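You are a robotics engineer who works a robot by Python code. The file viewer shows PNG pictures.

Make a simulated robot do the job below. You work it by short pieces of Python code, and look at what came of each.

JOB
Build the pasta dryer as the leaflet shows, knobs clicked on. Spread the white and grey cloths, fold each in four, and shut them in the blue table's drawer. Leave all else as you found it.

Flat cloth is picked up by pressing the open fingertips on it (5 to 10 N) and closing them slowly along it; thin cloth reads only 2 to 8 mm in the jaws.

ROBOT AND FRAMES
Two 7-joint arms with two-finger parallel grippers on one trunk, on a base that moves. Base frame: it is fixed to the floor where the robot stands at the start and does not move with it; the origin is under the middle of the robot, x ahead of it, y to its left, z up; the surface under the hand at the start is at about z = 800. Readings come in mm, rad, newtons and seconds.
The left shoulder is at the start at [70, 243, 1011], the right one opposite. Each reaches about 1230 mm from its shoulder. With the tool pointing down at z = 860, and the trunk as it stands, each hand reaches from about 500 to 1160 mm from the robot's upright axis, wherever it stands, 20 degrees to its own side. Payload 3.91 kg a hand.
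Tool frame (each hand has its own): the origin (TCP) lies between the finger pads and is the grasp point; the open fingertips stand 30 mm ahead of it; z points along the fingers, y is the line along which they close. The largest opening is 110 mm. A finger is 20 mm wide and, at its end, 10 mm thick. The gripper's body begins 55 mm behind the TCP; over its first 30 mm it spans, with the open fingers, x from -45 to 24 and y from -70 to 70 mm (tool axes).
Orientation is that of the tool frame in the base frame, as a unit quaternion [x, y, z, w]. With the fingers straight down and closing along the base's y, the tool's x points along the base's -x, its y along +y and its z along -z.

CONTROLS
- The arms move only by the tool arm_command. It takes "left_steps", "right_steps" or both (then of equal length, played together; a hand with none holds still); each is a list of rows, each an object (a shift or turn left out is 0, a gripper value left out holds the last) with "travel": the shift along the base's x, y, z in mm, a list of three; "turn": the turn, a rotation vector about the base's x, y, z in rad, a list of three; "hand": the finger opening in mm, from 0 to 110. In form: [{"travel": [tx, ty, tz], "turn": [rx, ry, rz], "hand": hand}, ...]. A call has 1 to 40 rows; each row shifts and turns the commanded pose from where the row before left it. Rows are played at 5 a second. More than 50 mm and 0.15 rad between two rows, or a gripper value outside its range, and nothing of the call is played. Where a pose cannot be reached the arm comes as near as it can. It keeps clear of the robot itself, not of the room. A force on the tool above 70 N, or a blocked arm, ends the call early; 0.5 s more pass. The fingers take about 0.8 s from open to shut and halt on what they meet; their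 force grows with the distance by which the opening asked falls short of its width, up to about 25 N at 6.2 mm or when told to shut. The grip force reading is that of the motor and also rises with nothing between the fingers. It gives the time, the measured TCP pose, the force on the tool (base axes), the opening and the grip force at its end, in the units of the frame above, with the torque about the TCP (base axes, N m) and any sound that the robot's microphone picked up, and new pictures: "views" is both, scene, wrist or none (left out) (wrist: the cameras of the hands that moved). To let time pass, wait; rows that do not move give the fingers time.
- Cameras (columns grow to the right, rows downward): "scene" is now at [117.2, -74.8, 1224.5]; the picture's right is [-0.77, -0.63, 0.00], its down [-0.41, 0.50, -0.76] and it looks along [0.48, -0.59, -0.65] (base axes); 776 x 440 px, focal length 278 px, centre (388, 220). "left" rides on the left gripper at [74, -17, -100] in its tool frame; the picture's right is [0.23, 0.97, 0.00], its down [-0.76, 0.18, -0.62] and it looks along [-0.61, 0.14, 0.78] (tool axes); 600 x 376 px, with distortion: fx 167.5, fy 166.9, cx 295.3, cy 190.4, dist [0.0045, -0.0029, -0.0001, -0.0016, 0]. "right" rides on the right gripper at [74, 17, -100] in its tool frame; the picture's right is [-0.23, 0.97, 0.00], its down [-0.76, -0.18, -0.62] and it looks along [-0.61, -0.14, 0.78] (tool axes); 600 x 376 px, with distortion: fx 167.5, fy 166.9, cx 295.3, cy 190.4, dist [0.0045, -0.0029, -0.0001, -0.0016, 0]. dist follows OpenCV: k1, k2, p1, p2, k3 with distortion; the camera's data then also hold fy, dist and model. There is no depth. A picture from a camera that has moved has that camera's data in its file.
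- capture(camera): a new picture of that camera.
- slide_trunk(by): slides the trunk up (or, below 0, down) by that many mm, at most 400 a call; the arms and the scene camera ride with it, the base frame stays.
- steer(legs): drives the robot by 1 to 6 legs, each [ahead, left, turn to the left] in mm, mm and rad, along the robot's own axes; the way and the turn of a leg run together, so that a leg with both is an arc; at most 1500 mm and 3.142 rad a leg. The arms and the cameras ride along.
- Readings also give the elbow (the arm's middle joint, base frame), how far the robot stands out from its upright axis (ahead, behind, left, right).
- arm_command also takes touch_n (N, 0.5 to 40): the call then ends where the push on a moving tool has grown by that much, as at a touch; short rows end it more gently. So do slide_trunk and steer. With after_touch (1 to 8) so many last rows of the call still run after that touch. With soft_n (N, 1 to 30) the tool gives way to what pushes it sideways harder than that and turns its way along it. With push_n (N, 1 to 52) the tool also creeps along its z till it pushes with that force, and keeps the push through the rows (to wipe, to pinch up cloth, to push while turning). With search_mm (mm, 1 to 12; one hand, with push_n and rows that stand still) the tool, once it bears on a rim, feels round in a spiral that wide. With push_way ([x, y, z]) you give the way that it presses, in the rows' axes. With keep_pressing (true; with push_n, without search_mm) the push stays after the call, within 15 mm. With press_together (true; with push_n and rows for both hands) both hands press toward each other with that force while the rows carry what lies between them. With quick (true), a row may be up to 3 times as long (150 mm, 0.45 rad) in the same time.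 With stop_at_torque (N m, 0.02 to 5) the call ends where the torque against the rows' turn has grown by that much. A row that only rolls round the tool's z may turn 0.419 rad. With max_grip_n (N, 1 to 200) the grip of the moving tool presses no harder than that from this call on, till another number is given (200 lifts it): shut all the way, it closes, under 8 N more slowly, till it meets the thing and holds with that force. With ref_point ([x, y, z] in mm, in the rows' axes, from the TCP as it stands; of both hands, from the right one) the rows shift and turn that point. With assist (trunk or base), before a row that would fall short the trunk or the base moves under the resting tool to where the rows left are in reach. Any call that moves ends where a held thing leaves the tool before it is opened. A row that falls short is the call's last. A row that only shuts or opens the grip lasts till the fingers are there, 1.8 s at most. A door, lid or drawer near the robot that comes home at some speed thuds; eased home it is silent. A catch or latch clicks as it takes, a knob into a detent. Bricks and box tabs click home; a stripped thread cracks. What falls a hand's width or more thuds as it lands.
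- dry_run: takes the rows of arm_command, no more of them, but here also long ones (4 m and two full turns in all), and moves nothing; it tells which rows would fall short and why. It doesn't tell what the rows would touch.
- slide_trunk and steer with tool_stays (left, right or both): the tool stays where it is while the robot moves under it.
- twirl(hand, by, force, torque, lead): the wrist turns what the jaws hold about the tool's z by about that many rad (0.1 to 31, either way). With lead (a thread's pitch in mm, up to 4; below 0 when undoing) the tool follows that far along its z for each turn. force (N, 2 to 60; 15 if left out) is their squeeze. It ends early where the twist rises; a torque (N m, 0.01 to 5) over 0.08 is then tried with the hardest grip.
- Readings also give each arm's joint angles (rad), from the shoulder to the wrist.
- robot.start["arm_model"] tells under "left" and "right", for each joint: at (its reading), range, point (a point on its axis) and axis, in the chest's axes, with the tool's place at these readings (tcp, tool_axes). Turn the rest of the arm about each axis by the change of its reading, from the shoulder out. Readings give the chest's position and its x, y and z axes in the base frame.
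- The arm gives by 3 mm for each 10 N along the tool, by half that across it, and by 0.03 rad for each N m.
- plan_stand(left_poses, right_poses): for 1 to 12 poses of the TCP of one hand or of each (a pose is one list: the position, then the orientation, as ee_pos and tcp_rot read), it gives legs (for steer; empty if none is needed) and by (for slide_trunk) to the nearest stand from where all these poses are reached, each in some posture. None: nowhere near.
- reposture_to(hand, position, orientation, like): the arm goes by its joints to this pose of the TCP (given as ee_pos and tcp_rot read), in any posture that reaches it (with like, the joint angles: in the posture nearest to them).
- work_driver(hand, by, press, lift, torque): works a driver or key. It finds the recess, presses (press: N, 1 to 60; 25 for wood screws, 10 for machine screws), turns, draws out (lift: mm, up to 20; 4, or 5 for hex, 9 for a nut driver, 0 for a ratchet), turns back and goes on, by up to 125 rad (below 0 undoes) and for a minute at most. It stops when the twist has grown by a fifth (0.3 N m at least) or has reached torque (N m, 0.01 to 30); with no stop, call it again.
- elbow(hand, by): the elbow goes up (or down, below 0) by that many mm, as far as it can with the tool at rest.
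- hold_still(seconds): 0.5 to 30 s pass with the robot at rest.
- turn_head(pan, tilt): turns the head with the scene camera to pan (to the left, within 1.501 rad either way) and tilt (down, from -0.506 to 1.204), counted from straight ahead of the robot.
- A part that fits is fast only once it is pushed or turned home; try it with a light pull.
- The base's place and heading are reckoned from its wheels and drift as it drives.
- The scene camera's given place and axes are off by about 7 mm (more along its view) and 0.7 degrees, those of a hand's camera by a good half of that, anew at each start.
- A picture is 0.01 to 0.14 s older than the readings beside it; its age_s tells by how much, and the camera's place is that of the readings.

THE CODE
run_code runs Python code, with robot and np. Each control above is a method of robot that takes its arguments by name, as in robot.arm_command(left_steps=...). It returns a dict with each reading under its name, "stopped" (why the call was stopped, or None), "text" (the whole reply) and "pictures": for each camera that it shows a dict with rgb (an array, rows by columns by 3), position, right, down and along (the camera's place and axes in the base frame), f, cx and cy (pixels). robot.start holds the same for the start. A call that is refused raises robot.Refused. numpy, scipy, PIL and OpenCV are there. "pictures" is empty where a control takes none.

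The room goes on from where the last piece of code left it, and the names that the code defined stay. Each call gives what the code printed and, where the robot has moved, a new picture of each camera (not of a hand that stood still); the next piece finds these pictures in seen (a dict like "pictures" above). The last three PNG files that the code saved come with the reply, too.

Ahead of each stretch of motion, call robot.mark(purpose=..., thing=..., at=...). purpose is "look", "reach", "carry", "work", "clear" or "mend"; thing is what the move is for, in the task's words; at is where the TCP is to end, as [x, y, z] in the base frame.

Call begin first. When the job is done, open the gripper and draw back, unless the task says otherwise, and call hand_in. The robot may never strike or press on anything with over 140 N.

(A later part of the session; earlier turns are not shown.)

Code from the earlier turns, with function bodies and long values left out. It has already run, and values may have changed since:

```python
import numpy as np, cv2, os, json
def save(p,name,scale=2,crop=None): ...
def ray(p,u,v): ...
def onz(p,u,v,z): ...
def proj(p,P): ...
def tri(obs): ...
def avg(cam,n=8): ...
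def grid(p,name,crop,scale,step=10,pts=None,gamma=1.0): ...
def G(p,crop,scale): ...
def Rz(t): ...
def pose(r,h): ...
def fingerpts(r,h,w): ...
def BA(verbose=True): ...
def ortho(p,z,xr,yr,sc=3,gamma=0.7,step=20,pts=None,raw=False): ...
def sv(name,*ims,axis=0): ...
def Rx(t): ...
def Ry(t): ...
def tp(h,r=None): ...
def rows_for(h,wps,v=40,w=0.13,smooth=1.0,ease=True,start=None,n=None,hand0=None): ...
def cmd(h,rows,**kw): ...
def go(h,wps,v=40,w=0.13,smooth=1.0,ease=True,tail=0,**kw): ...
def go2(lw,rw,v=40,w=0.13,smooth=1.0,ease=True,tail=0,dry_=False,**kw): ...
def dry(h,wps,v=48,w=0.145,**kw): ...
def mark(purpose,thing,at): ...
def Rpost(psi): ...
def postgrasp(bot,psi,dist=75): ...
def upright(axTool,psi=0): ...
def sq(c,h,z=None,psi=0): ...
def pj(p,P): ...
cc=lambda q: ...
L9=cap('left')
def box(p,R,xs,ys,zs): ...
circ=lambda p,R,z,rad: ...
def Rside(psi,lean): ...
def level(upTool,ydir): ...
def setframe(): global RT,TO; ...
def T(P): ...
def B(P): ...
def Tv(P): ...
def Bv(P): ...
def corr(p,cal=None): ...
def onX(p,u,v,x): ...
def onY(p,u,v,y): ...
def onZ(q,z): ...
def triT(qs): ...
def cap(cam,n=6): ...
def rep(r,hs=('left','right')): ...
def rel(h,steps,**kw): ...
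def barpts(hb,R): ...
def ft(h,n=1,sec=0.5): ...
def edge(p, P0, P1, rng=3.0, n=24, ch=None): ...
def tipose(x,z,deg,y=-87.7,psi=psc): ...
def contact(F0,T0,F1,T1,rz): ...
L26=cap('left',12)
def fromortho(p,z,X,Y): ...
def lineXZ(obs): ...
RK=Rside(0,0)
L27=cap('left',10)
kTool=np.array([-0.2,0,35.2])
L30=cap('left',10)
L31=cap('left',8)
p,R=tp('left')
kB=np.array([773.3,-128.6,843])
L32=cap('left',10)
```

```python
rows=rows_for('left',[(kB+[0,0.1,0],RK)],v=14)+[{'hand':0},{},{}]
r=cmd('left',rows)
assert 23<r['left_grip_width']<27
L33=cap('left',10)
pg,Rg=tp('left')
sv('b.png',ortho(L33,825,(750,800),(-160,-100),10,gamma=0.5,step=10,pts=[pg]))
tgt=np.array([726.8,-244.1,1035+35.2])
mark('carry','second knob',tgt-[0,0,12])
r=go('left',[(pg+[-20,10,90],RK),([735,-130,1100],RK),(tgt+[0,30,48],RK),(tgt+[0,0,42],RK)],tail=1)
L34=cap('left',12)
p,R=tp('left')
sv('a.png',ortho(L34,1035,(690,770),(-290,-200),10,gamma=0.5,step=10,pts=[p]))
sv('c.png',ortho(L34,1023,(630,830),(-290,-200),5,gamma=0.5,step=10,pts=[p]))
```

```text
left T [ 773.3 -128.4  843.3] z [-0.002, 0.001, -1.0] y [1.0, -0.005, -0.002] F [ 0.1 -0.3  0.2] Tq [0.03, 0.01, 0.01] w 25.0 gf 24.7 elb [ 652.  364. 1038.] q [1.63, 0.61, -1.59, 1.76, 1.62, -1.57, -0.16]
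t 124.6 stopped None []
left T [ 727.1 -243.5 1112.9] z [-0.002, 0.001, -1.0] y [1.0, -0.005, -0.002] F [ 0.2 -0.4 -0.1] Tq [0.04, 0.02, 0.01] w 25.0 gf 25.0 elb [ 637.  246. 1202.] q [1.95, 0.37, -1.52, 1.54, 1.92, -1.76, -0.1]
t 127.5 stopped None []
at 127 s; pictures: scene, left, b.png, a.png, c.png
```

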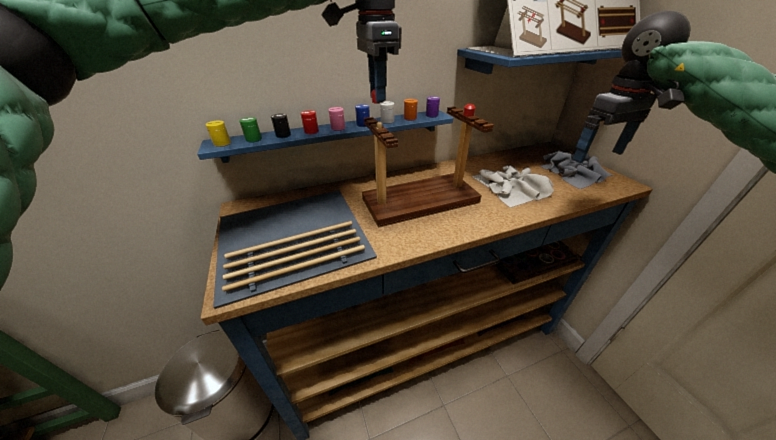

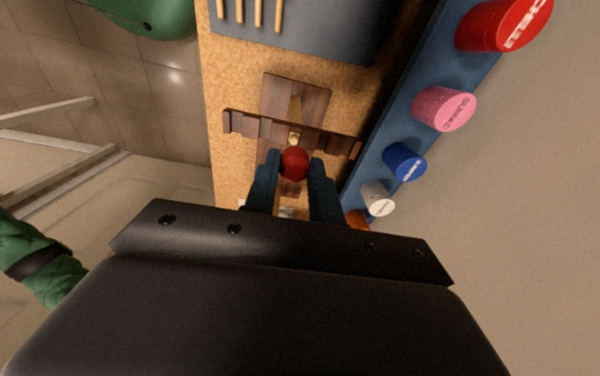

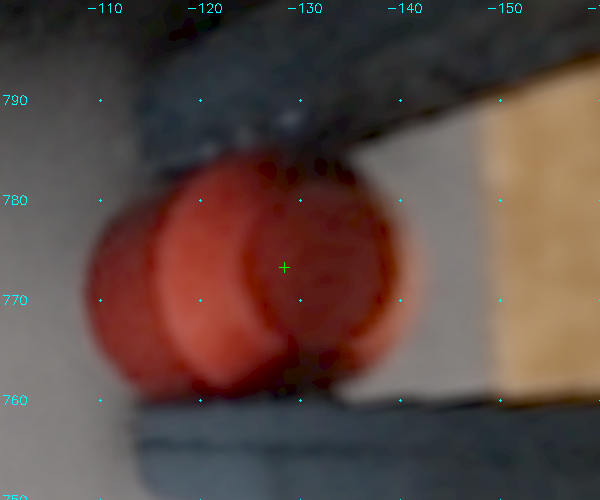

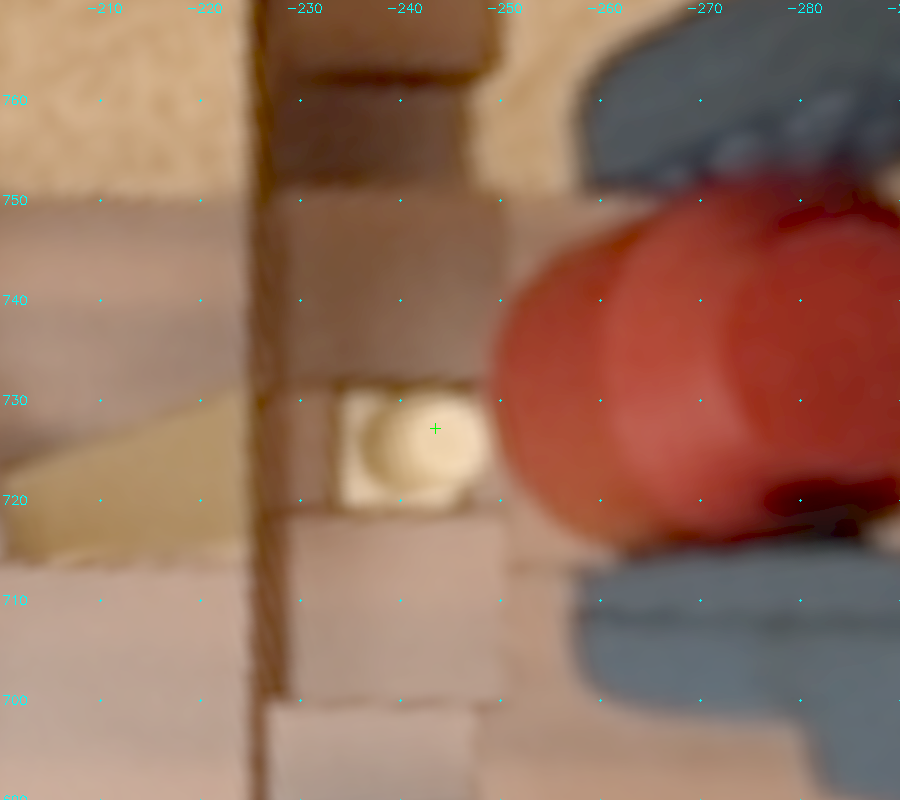

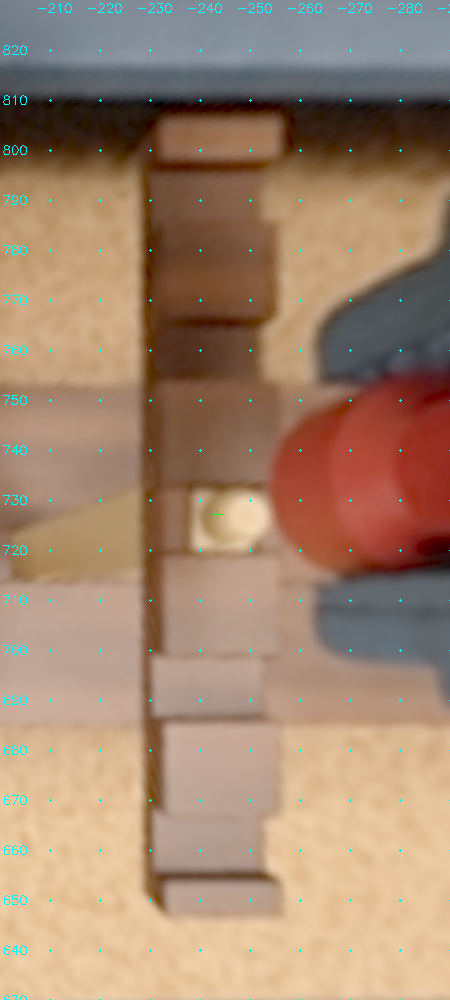

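```python
mark('work','second knob',[726.5,-244,1058])
r=rel('left',[[-0.3,-0.2,-17],[-0.2,-0.2,-15],[0,0,-7]])
r=rel('left',[[0,0,-2.5]]*8,touch_n=7)
p,R=tp('left');f=p+R@kTool;print('knob foot',f)
if f[2]<1028:
    r=rel('left',[[0,0,0]]*6,push_n=20)
    p,R=tp('left');print('knob foot',p+R@kTool)
```

```text
left T [ 726.3 -244.7 1073.5] z [-0.002, 0.001, -1.0] y [1.0, -0.005, -0.002] F [ 0.1 -0.4  0.2] Tq [0.04, 0.01, 0.01] w 25.0 gf 25.2 elb [ 643.  251. 1185.] q [1.92, 0.38, -1.54, 1.58, 1.89, -1.72, -0.08]
t 128.5 stopped None []
left T [ 726.  -244.3 1060.8] z [-0.002, 0.001, -1.0] y [1.0, -0.005, -0.002] F [ 0.4 -0.3  2.3] Tq [0.03, 0.01, 0.01] w 25.0 gf 25.3 elb [ 646.  251. 1177.] q [1.9, 0.39, -1.54, 1.59, 1.88, -1.71, -0.08]
t 130.7 stopped stopped in row 8 (left hand): the force on the tool changed by as much as was asked; the commanded pose now lies on the row's line, as far along as the tool got []
knob foot [ 725.9 -244.5 1025.6]
left T [ 726.3 -244.5 1056.8] z [0.0, 0.0, -1.0] y [1.0, -0.005, 0.0] F [ 0.3 -0.2 16.8] Tq [0.03, 0.03, 0.01] w 25.2 gf 24.8 elb [ 647.  252. 1174.] q [1.89, 0.39, -1.54, 1.6, 1.87, -1.7, -0.08]
t 132.1 stopped None []
knob foot [ 726.3 -244.7 1021.6]
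at 132 s; pictures: scene, left
```

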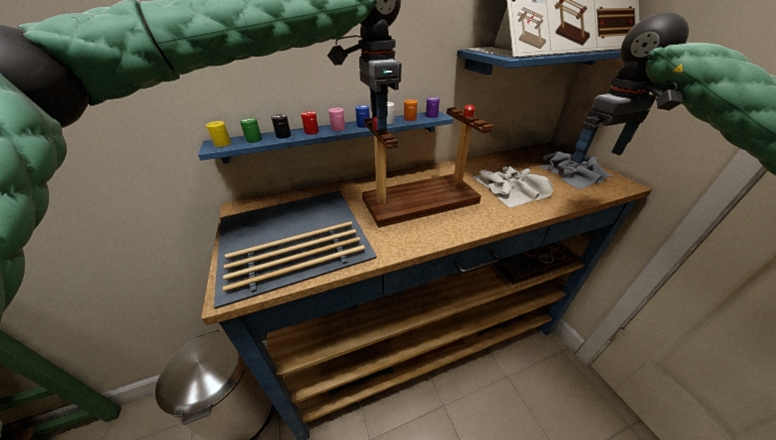

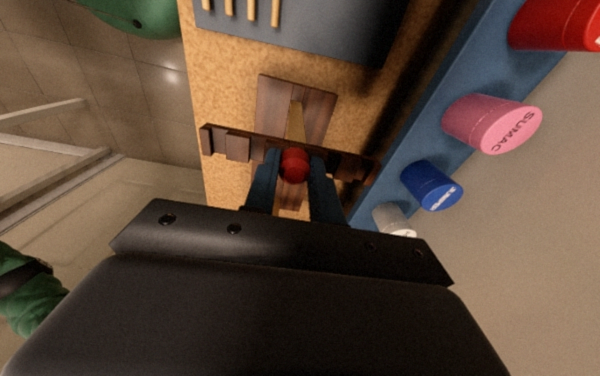

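```python
L35=cap('left',8)
r=rel('left',[{'travel':[0,0,6],'hand':33},{'hand':33},[0,0,12],[0,0,14],{'hand':0},{}])
p,R=tp('left')
L36=cap('left',8)
grid(L35,'a.png',(260,125,330,200),12,5,gamma=0.45)
sv('b.png',ortho(L36,1023,(630,830),(-290,-200),5,gamma=0.5,step=10,pts=[p]))
```

```text
left T [ 726.5 -243.8 1080.8] z [-0.002, 0.001, -1.0] y [1.0, -0.003, -0.002] F [ 0.3 -0.   0.1] Tq [0.0, 0.03, 0.0] w 0.0 gf 19.2 elb [ 643.  250. 1184.] q [1.91, 0.38, -1.52, 1.57, 1.88, -1.74, -0.08]
t 134.1 stopped None []
at 134 s; pictures: scene, left, a.png, b.png
```

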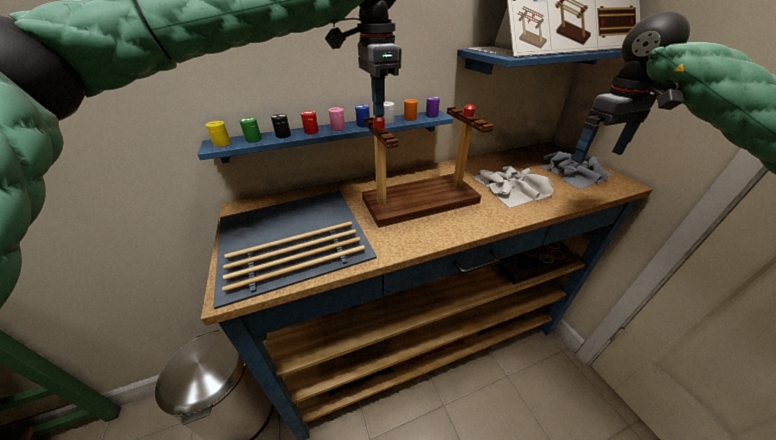

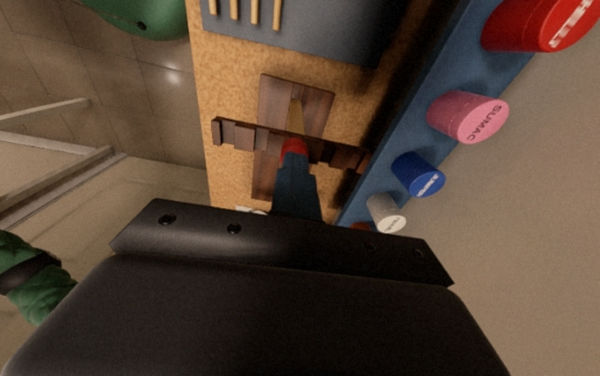

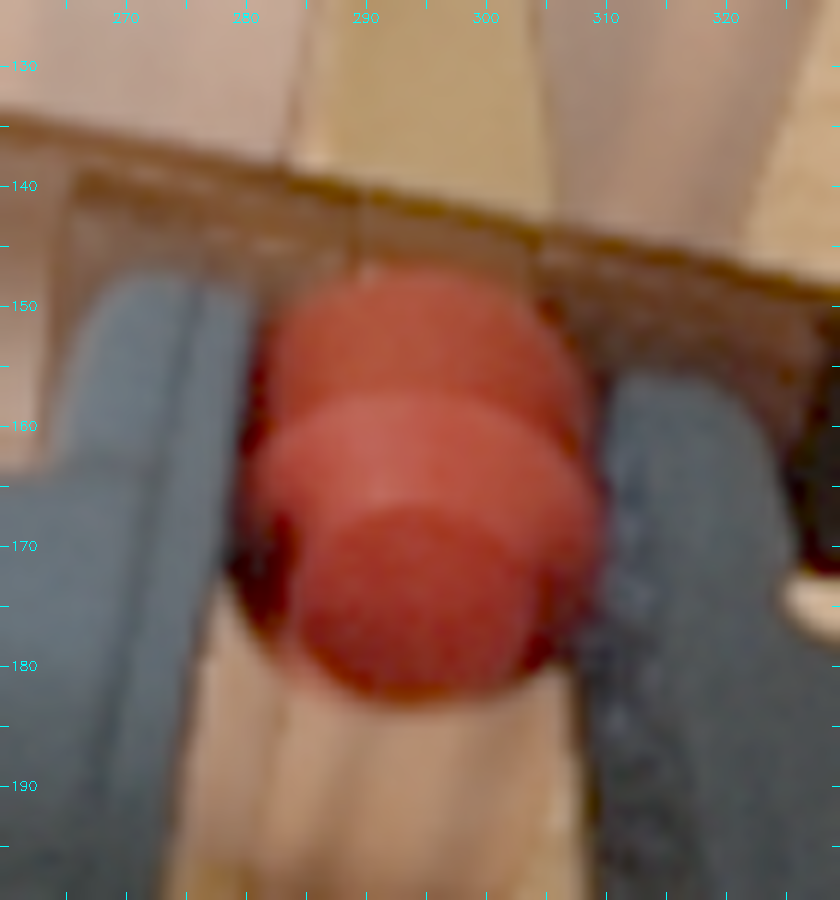

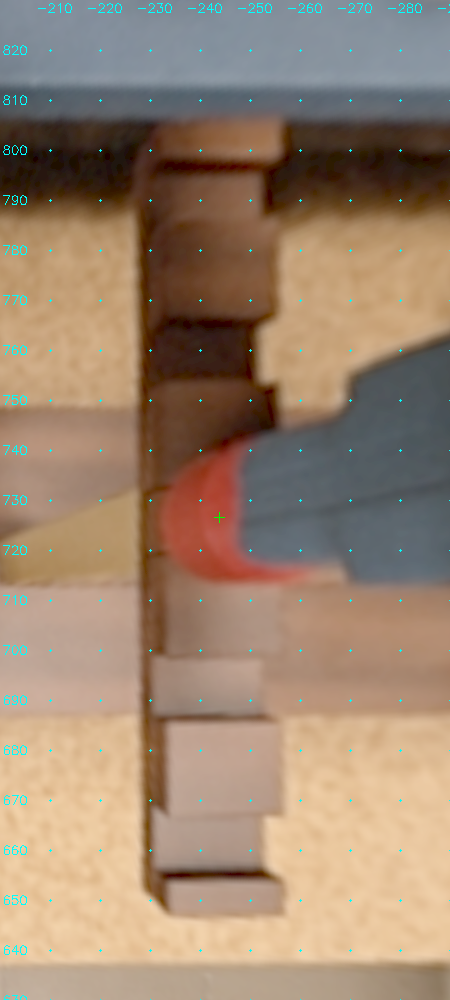

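```python
r=rel('left',[[0,-0.3,-2],[0,0,-2]]+[[0,0,0]]*7,push_n=35)
```

```text
left T [ 725.2 -244.7 1077.3] z [0.003, -0.002, -1.0] y [1.0, -0.003, 0.003] F [ 0.4 -0.2 34.6] Tq [0.06, -0.01, -0.01] w 0.0 gf 19.6 elb [ 646.  248. 1179.] q [1.9, 0.38, -1.52, 1.58, 1.87, -1.73, -0.08]
t 136.1 stopped None ['heard: snap']
at 136 s; pictures: scene, left
```

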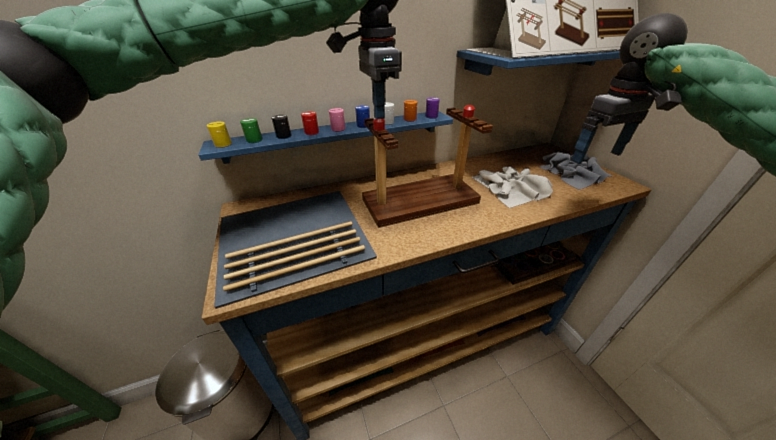

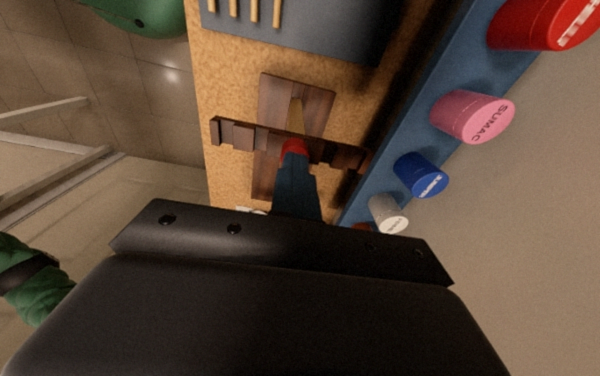

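```python
sv('a.png',ortho(L26,820.5,(550,700),(-170,150),4,gamma=0.6,step=10))
sv('b.png',ortho(L27,820.5,(550,700),(-170,150),4,gamma=0.6,step=10),ortho(L9,820.5,(550,700),(-170,150),4,gamma=0.6,step=10))
```

```text
at 136 s; pictures: a.png, b.png
```

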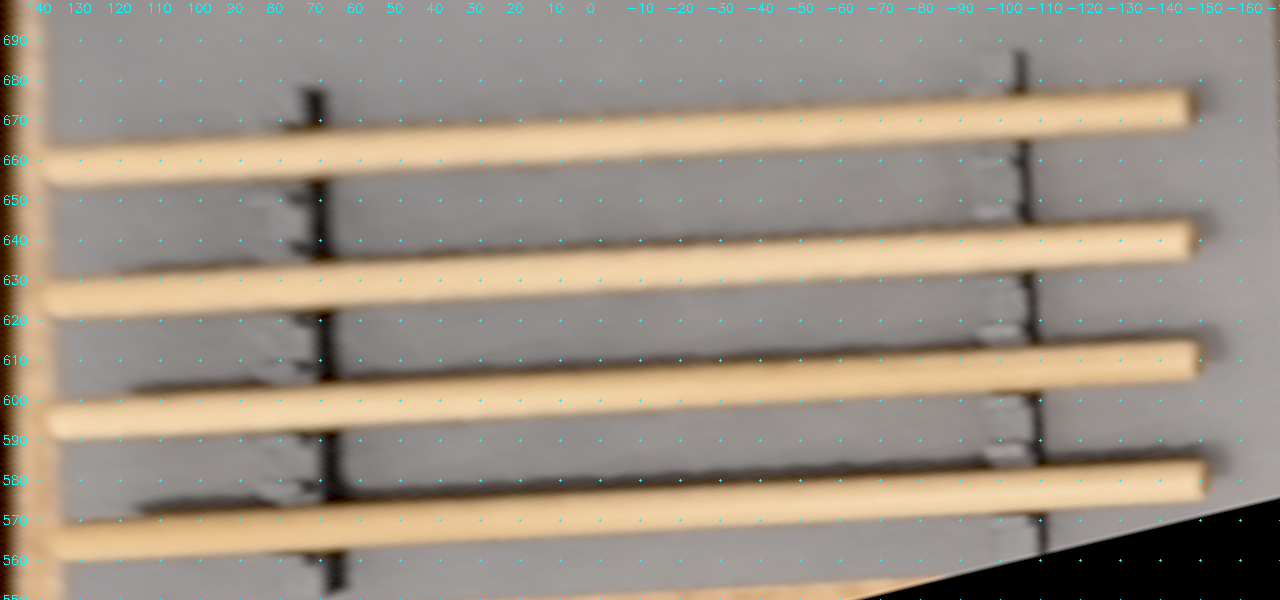

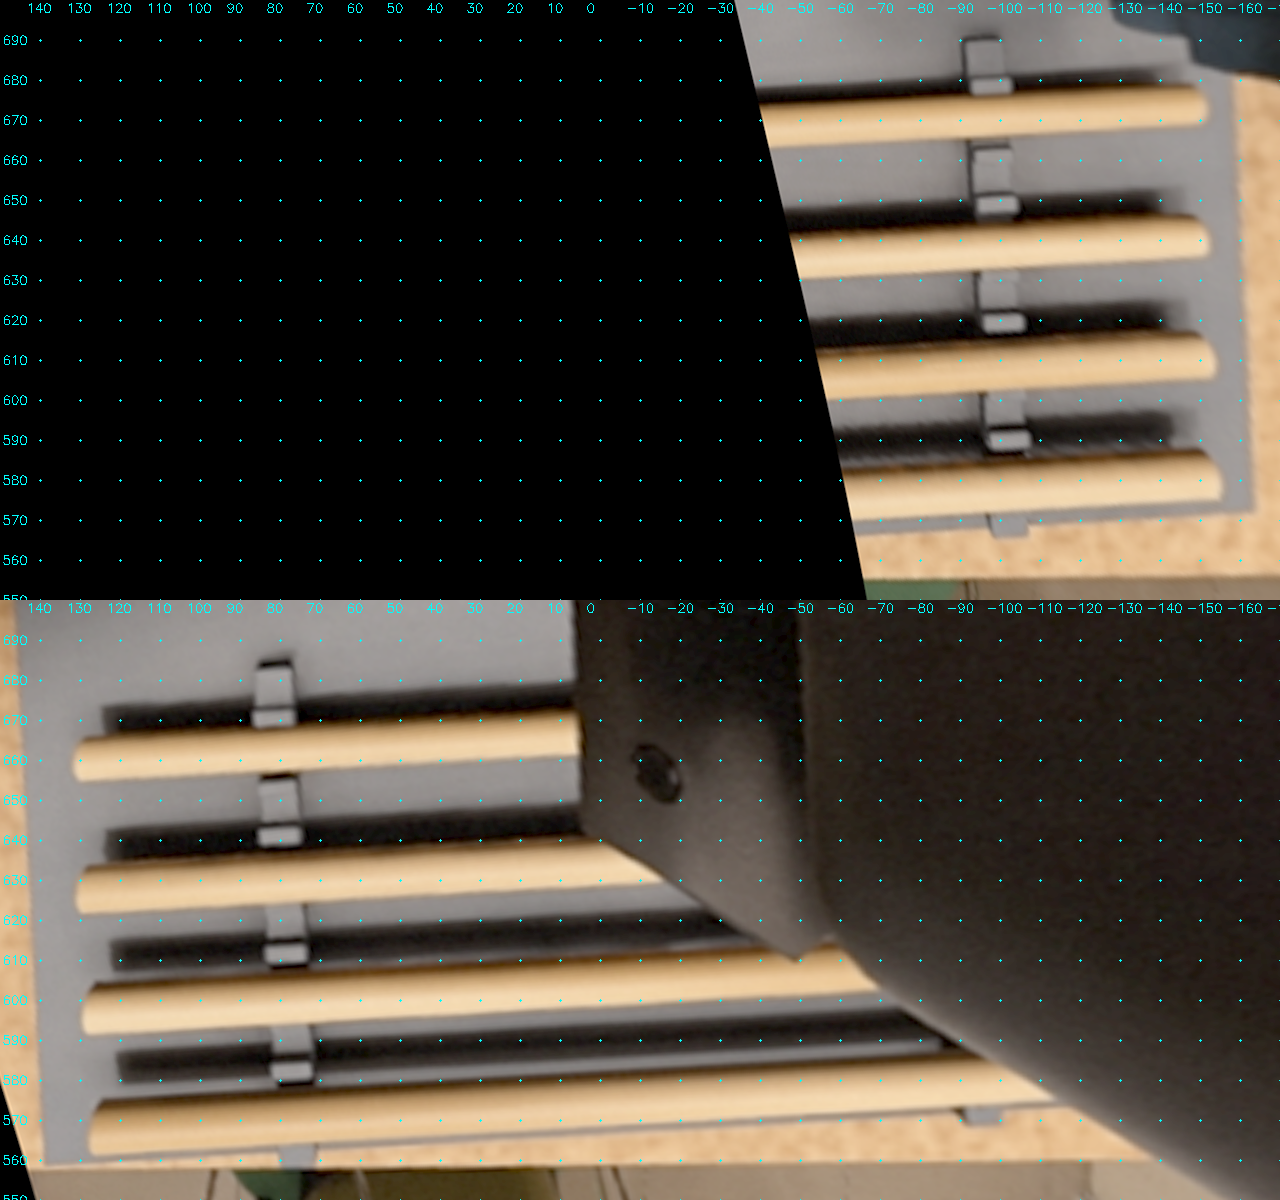

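```python
rods=[np.array([666.5,-11,841.]),np.array([634.5,-11.7,841.]),np.array([603.5,-13,841.]),np.array([572.7,-14.5,841.])]
notch=[791.9,760.0,692.7,660.8]
RR=Rside(0.053,0)
mark('clear','second knob',[725,-244,1100])
r=rel('left',[[0,0,14],[0,0,18]])
mark('reach','first rod',rods[0])
p,R=tp('left')
r=go('left',[([710,-140,1090],RK,10),([675,-30,960],RR,24),(rods[0]+[0,0,22],RR,24)],tail=1)
L37=cap('left',8)
sv('a.png',ortho(L37,819.5,(620,700),(-120,110),5,gamma=0.6,step=10,pts=[rods[0]]))
```

```text
left T [ 726.  -244.3 1093.8] z [-0.0, 0.003, -1.0] y [1.0, -0.005, -0.0] F [ 0.3 -0.2  0.2] Tq [0.04, 0.02, 0.01] w 0.0 gf 19.7 elb [ 643.  247. 1186.] q [1.92, 0.38, -1.5, 1.56, 1.89, -1.76, -0.08]
t 137.5 stopped None []
left T [667.7 -10.7 862.3] z [0.003, 0.0, -1.0] y [0.999, 0.054, 0.003] F [ 0.1 -0.2  0.1] Tq [0.02, 0.01, 0.01] w 24.2 gf 0.1 elb [ 596.  490. 1061.] q [1.72, 0.86, -1.64, 2.12, 1.66, -1.55, 0.0]
t 140.7 stopped None []
at 141 s; pictures: scene, left, a.png
```

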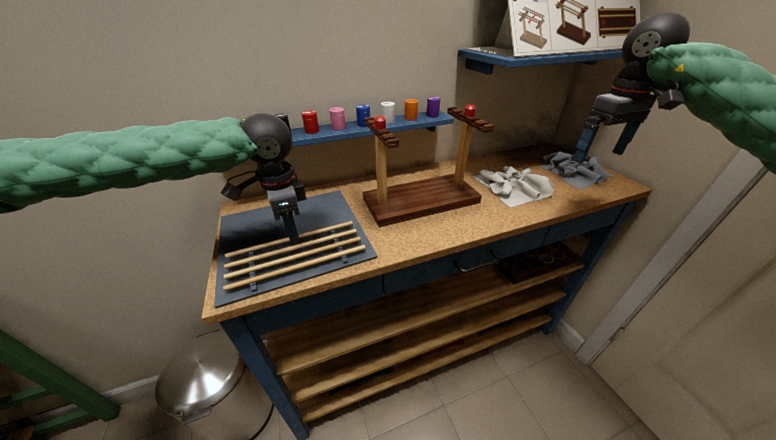

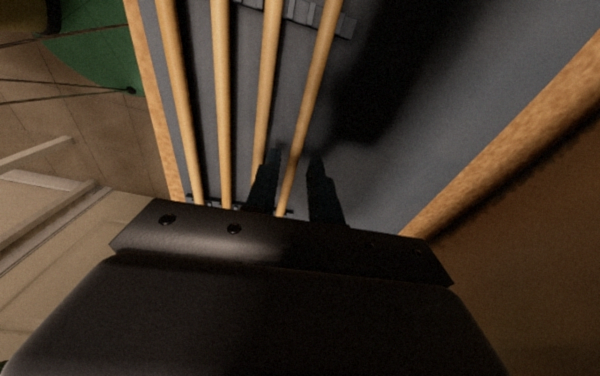

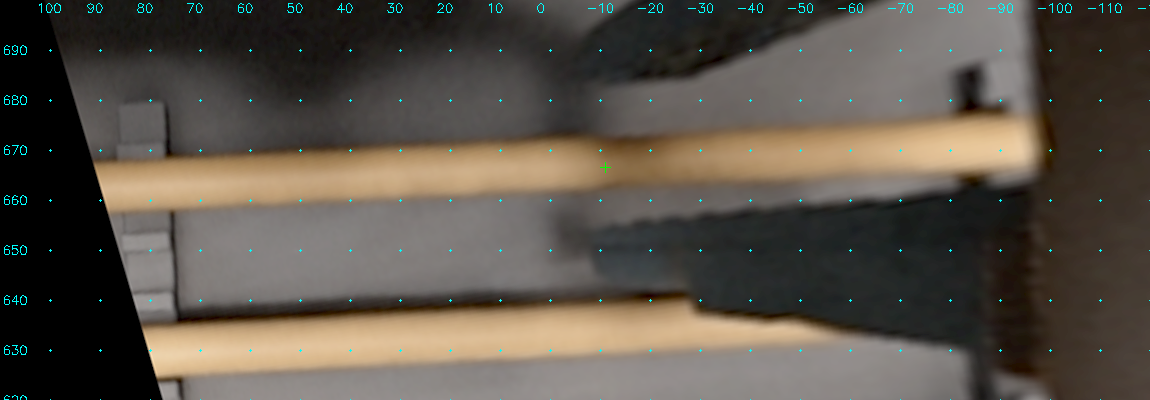

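```python
for q in rods: q[0]+=1.2
def pick_rod(i):
    rows=rows_for('left',[(rods[i],RR)],v=14)+[{'hand':0},{},{}]
    r=cmd('left',rows);assert 7<r['left_grip_width']<12
def carry_rod(i,name):
    pg,Rg=tp('left');tg=np.array([notch[i],-359.3,1041.5])
    mark('carry',name,tg)
    return go('left',[(pg+[0,0,120],RR),([pg[0]*0.7+0.3*tg[0],-15,1095],RK),([tg[0],-330,1098],RK),(tg+[0,0,15],RK)],tail=1)
pick_rod(0);carry_rod(0,'first rod')
L38=cap('left',10);R38=cap('right',8)
p,R=tp('left')
sv('a.png',ortho(L38,1023,(740,830),(-510,-210),4,gamma=0.5,step=10,pts=[p]),ortho(L38,1035,(740,830),(-510,-210),4,gamma=0.5,step=10,pts=[p]))
```

```text
left T [667.2 -11.7 841.2] z [0.001, 0.002, -1.0] y [0.999, 0.054, 0.001] F [0.2 0.  0.1] Tq [-0.01, 0.02, 0.01] w 8.8 gf 25.1 elb [ 598.  489. 1050.] q [1.69, 0.86, -1.65, 2.12, 1.63, -1.54, 0.01]
t 142.5 stopped None []
left T [ 792.4 -359.7 1056.6] z [-0.004, -0.005, -1.0] y [1.0, 0.003, -0.004] F [ 0.2 -0.1  0. ] Tq [0.01, 0.02, 0.01] w 8.8 gf 25.1 elb [ 641.  122. 1169.] q [1.87, 0.15, -1.56, 1.21, 1.83, -1.72, -0.22]
t 146.6 stopped None []
at 147 s; pictures: scene, left, a.png
```

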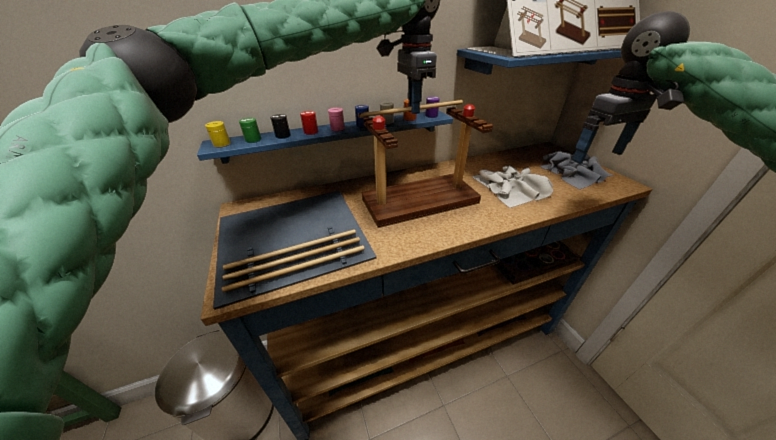

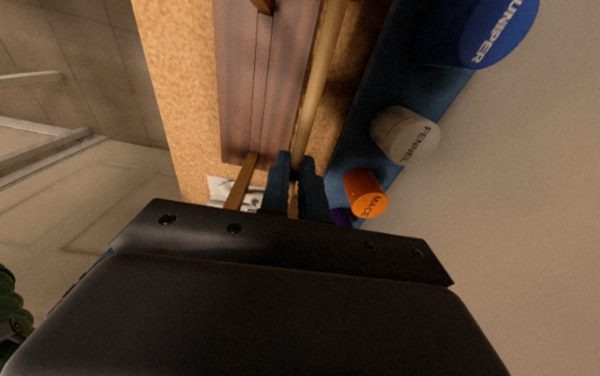

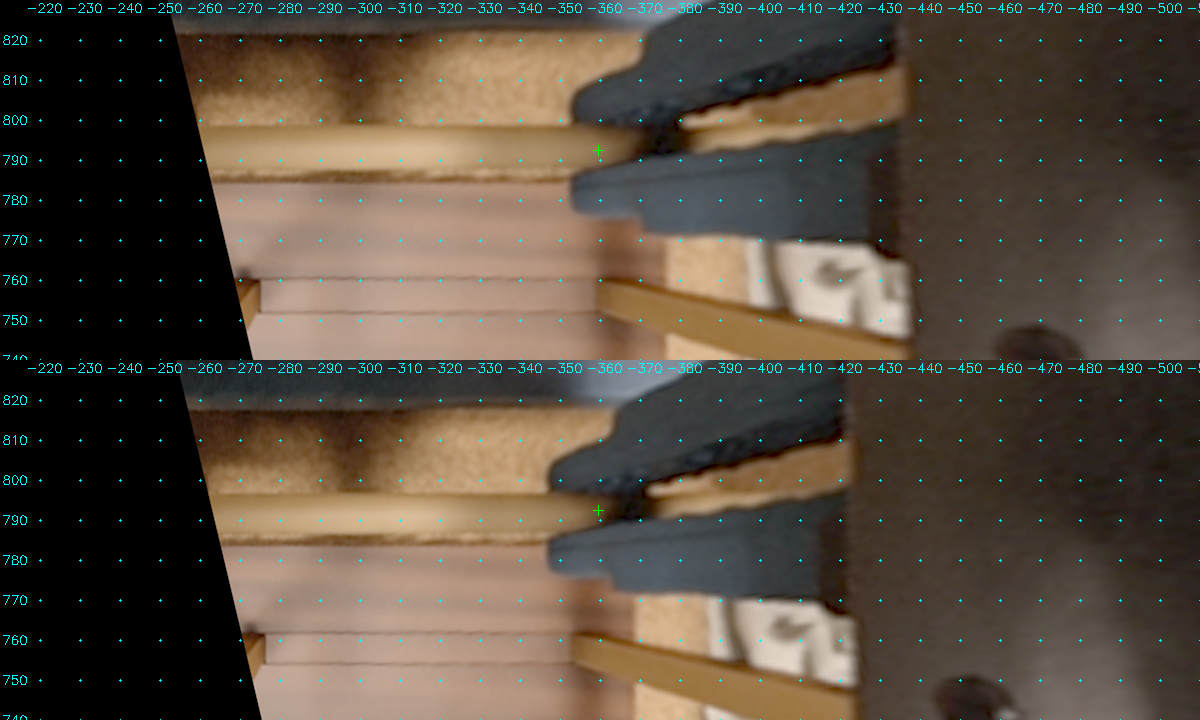

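```python
r=rel('left',[[0,0,-3]]*7,touch_n=3)
p,R=tp('left');print('rod centre z',p[2]-21.7)
S39=cap('scene',10);R39=cap('right',8)
grid(S39,'a.png',(350,90,500,150),9,10,gamma=0.55)
grid(R39,'b.png',(470,240,600,340),9,10,gamma=0.5)
```

```text
left T [ 792.3 -358.5 1039.9] z [-0.004, -0.002, -1.0] y [1.0, 0.003, -0.004] F [ 0.3 -0.3  0.9] Tq [0.1, 0.0, -0.01] w 8.8 gf 25.2 elb [ 645.  125. 1160.] q [1.85, 0.16, -1.56, 1.23, 1.81, -1.7, -0.21]
t 148.6 stopped stopped in row 7 (left hand): the force on the tool changed by as much as was asked; the commanded pose now lies on the row's line, as far along as the tool got []
rod centre z 1018.1999999999998
at 149 s; pictures: scene, left, a.png, b.png
```

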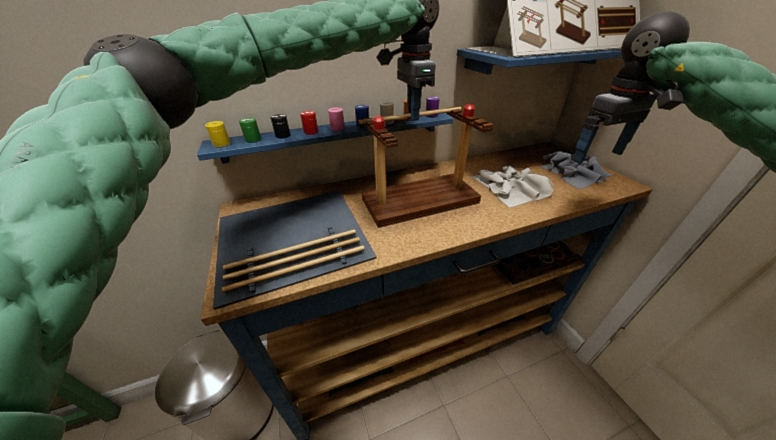

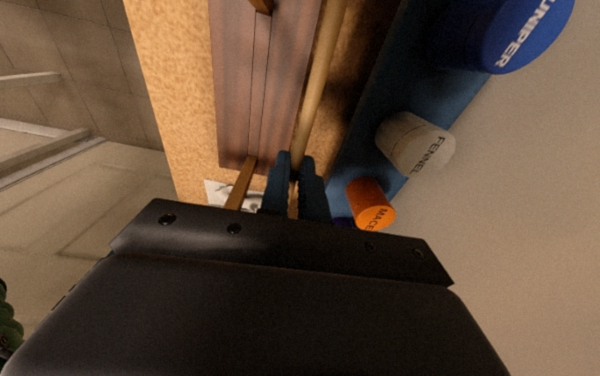

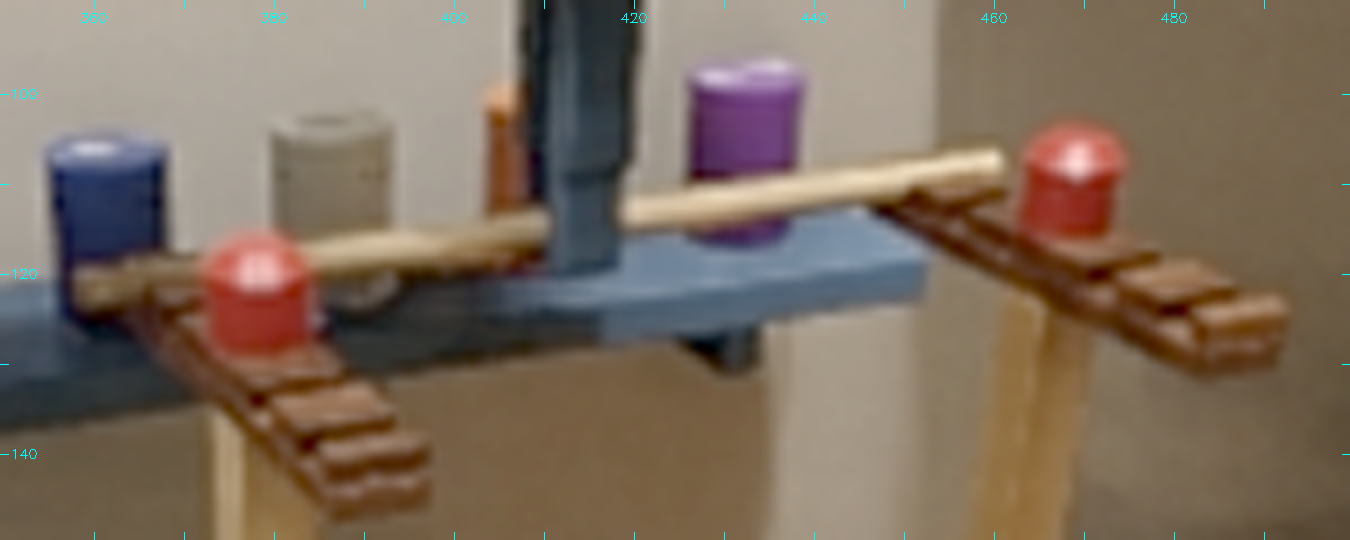

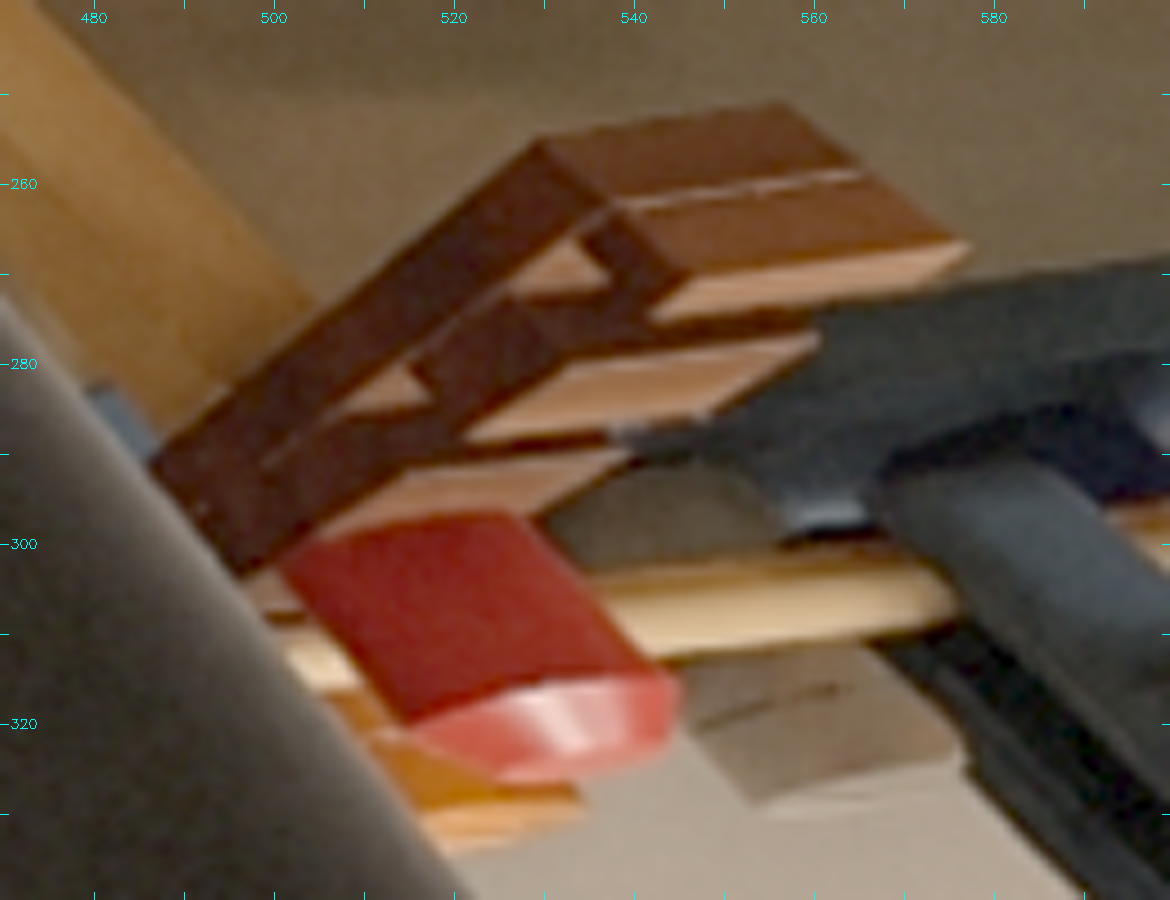

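```python
names=['first rod','second rod','third rod','fourth rod']
def next_rod(i):
    mark('clear',names[i-1],tp('left')[0]+[0,0,50])
    rel('left',[{'hand':20},{'hand':20}])
    p,R=tp('left')
    mark('reach',names[i],rods[i])
    path=[(p+[0,0,55],RK),([rods[i][0]*0.7+0.3*p[0],-150,1100],RK),(rods[i]+[0,0,130],RR,24),(rods[i]+[0,0,22],RR,24)]
    rows=rows_for('left',path);
    r=cmd('left',rows)
    pick_rod(i)
    r=carry_rod(i,names[i])
    r=rel('left',[[0,0,-3]]*7,touch_n=2.5)
    print('rod centre z',tp('left')[0][2]-21.7)
next_rod(1)
S40=cap('scene',10)
grid(S40,'a.png',(350,90,500,150),9,10,gamma=0.55)
```

```text
left T [ 792.1 -359.4 1039.8] z [-0.003, -0.0, -1.0] y [1.0, 0.003, -0.003] F [ 0.1 -0.1  0.1] Tq [0.02, 0.01, 0.01] w 19.8 gf 0.0 elb [ 644.  123. 1159.] q [1.85, 0.15, -1.56, 1.23, 1.81, -1.71, -0.21]
t 150.0 stopped None []
left T [635.5 -11.4 864. ] z [0.0, -0.003, -1.0] y [0.999, 0.054, 0.0] F [ 0.1 -0.2  0. ] Tq [0.02, 0.0, 0.0] w 22.8 gf 0.0 elb [ 595.  493. 1061.] q [1.71, 0.87, -1.63, 2.18, 1.66, -1.56, 0.06]
t 154.0 stopped None []
left T [635.8 -11.3 840.5] z [0.0, 0.0, -1.0] y [0.999, 0.054, 0.0] F [-0.   0.1  0.6] Tq [0.08, -0.01, 0.0] w 8.8 gf 24.8 elb [ 596.  492. 1049.] q [1.68, 0.87, -1.64, 2.19, 1.63, -1.54, 0.06]
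t 155.9 stopped None []
left T [ 759.9 -359.7 1057. ] z [-0.004, -0.002, -1.0] y [1.0, 0.003, -0.004] F [-0.1 -0.1 -0.2] Tq [0.01, 0.0, 0.0] w 8.8 gf 24.7 elb [ 642.  130. 1168.] q [1.86, 0.16, -1.53, 1.3, 1.83, -1.72, -0.14]
t 159.9 stopped None []
left T [ 760.3 -360.1 1040. ] z [-0.006, -0.001, -1.0] y [1.0, 0.003, -0.006] F [-0.1 -0.2 -0.2] Tq [0.03, -0.0, 0.02] w 8.8 gf 25.0 elb [ 644.  132. 1163.] q [1.86, 0.17, -1.55, 1.31, 1.83, -1.7, -0.14]
t 161.9 stopped stopped in row 7 (left hand): the force on the tool changed by as much as was asked; the commanded pose now lies on the row's line, as far along as the tool got []
rod centre z 1018.2999999999997
at 162 s; pictures: scene, left, a.png
```

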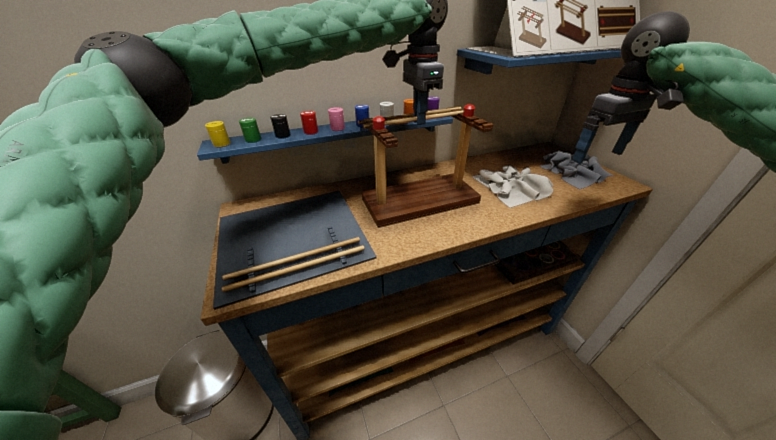

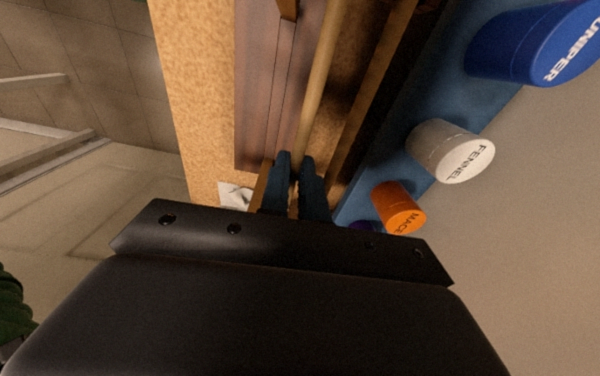

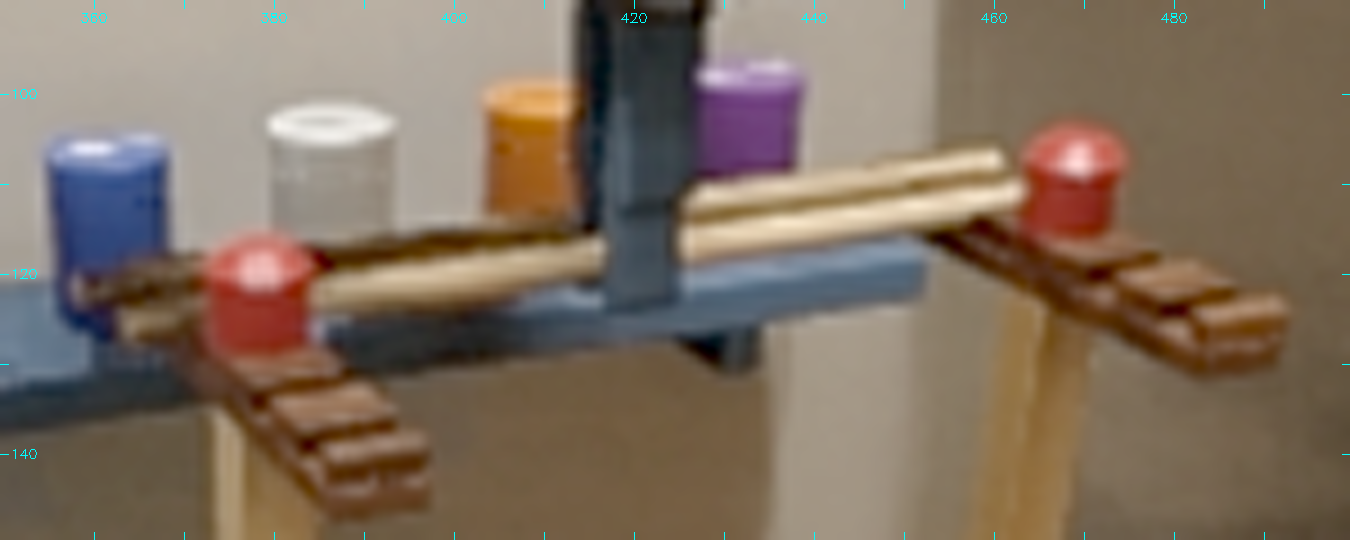

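```python
next_rod(2)
S41=cap('scene',10)
grid(S41,'a.png',(350,90,500,150),9,10,gamma=0.55)
```

```text
left T [ 760.1 -359.9 1039.7] z [-0.006, 0.002, -1.0] y [1.0, 0.003, -0.006] F [0.1 0.  0.1] Tq [-0.01, -0.0, 0.01] w 19.8 gf 0.0 elb [ 645.  132. 1162.] q [1.86, 0.17, -1.55, 1.31, 1.83, -1.7, -0.14]
t 162.6 stopped None []
left T [604.6 -12.9 863.8] z [0.003, -0.002, -1.0] y [0.999, 0.051, 0.003] F [ 0.2 -0.4  0. ] Tq [0.05, 0.01, 0.01] w 22.8 gf 0.0 elb [ 595.  492. 1061.] q [1.71, 0.87, -1.62, 2.25, 1.66, -1.55, 0.12]
t 166.3 stopped None []
left T [604.4 -13.1 840.6] z [0.003, 0.0, -1.0] y [0.999, 0.051, 0.003] F [ 0.  -0.1  0.4] Tq [0.07, 0.02, 0.02] w 8.8 gf 24.4 elb [ 596.  491. 1049.] q [1.68, 0.87, -1.64, 2.25, 1.63, -1.54, 0.13]
t 168.1 stopped None []
left T [ 693.1 -359.1 1056.1] z [-0.003, -0.0, -1.0] y [1.0, 0.003, -0.003] F [ 0.  -0.2  0. ] Tq [0.03, -0.01, 0.0] w 8.8 gf 25.2 elb [ 642.  142. 1177.] q [1.88, 0.18, -1.53, 1.45, 1.86, -1.7, -0.01]
t 172.1 stopped None []
left T [ 693.3 -359.4 1040.2] z [-0.003, -0.0, -1.0] y [1.0, 0.003, -0.003] F [-0.3 -0.1  2.3] Tq [-0.01, 0.02, 0.0] w 8.8 gf 24.8 elb [ 644.  143. 1171.] q [1.87, 0.19, -1.54, 1.46, 1.85, -1.68, -0.01]
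t 174.1 stopped stopped in row 7 (left hand): the force on the tool changed by as much as was asked; the commanded pose now lies on the row's line, as far along as the tool got []
rod centre z 1018.4999999999998
at 174 s; pictures: scene, left, a.png
```

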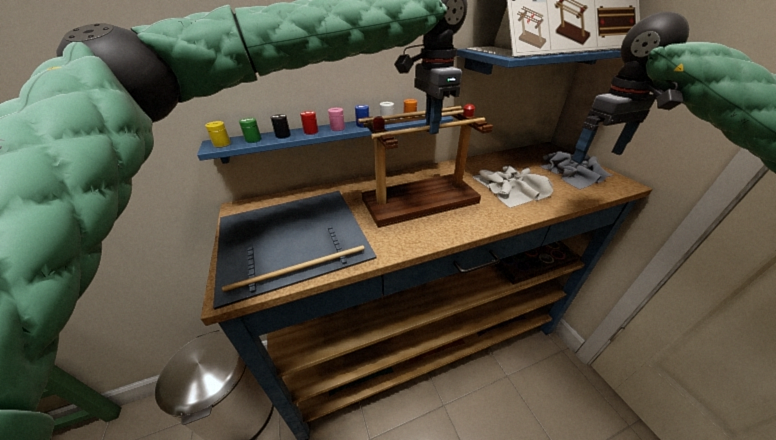

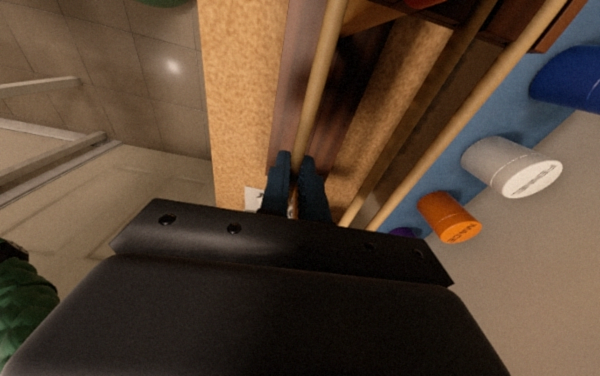

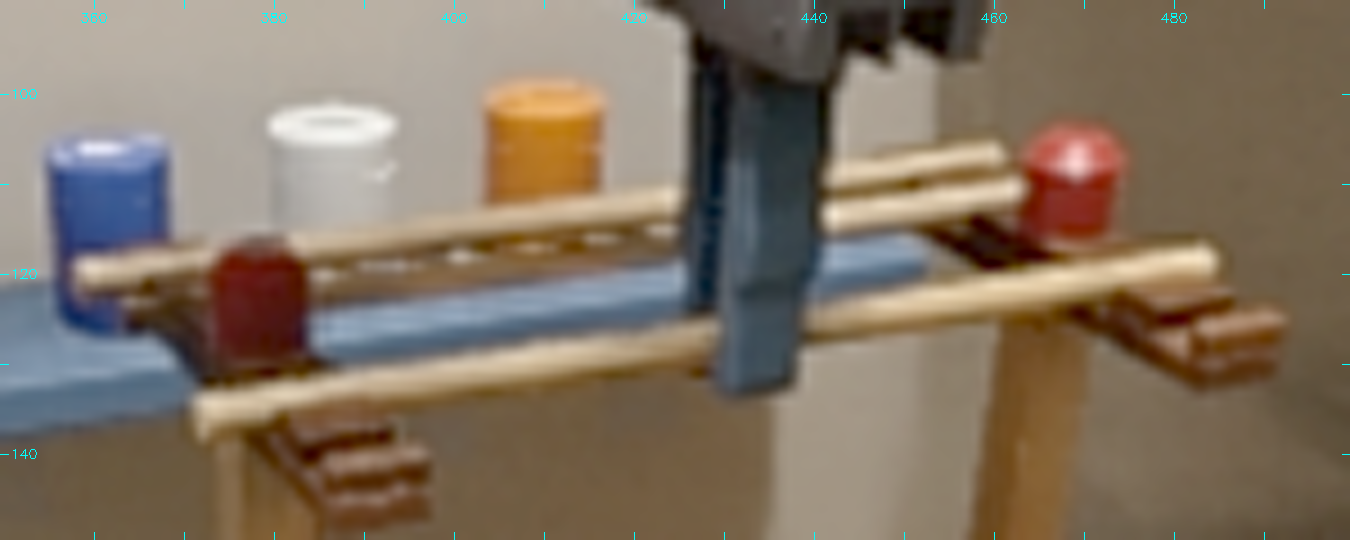

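```python
next_rod(3)
S42=cap('scene',10)
grid(S42,'a.png',(350,90,500,150),9,10,gamma=0.55)
```

```text
left T [ 693.5 -359.4 1039.5] z [-0.006, 0.002, -1.0] y [1.0, 0.003, -0.006] F [ 0.1 -0.3  0.2] Tq [0.03, -0.0, 0.0] w 19.8 gf 0.1 elb [ 644.  143. 1171.] q [1.87, 0.19, -1.54, 1.46, 1.85, -1.68, -0.01]
t 174.8 stopped None []
left T [572.7 -14.  863.3] z [0.005, -0.004, -1.0] y [0.999, 0.045, 0.005] F [ 0.1 -0.3  0.2] Tq [0.04, 0.01, 0.0] w 22.8 gf 0.0 elb [ 596.  490. 1062.] q [1.71, 0.86, -1.62, 2.31, 1.67, -1.55, 0.18]
t 178.5 stopped None []
left T [574.2 -14.8 841.8] z [0.003, 0.0, -1.0] y [0.999, 0.054, 0.003] F [-0.1 -0.4  0.5] Tq [-0.01, -0.0, -0.01] w 8.8 gf 24.8 elb [ 598.  489. 1050.] q [1.68, 0.86, -1.63, 2.31, 1.63, -1.54, 0.19]
t 180.2 stopped None []
left T [ 661.4 -359.3 1056.4] z [-0.003, -0.0, -1.0] y [1.0, 0.007, -0.003] F [-0.1 -0.2  0.1] Tq [0.02, -0.03, 0.01] w 8.8 gf 25.0 elb [ 640.  145. 1184.] q [1.9, 0.19, -1.53, 1.51, 1.88, -1.68, 0.05]
t 184.2 stopped None []
left T [ 661.1 -359.6 1040.5] z [-0.006, -0.001, -1.0] y [1.0, 0.007, -0.006] F [-0.1 -0.3  1.3] Tq [0.03, 0.02, -0.01] w 8.8 gf 25.0 elb [ 643.  145. 1175.] q [1.88, 0.19, -1.53, 1.53, 1.87, -1.67, 0.06]
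t 186.1 stopped stopped in row 7 (left hand): the force on the tool changed by as much as was asked; the commanded pose now lies on the row's line, as far along as the tool got []
rod centre z 1018.7999999999997
at 186 s; pictures: scene, left, a.png
```

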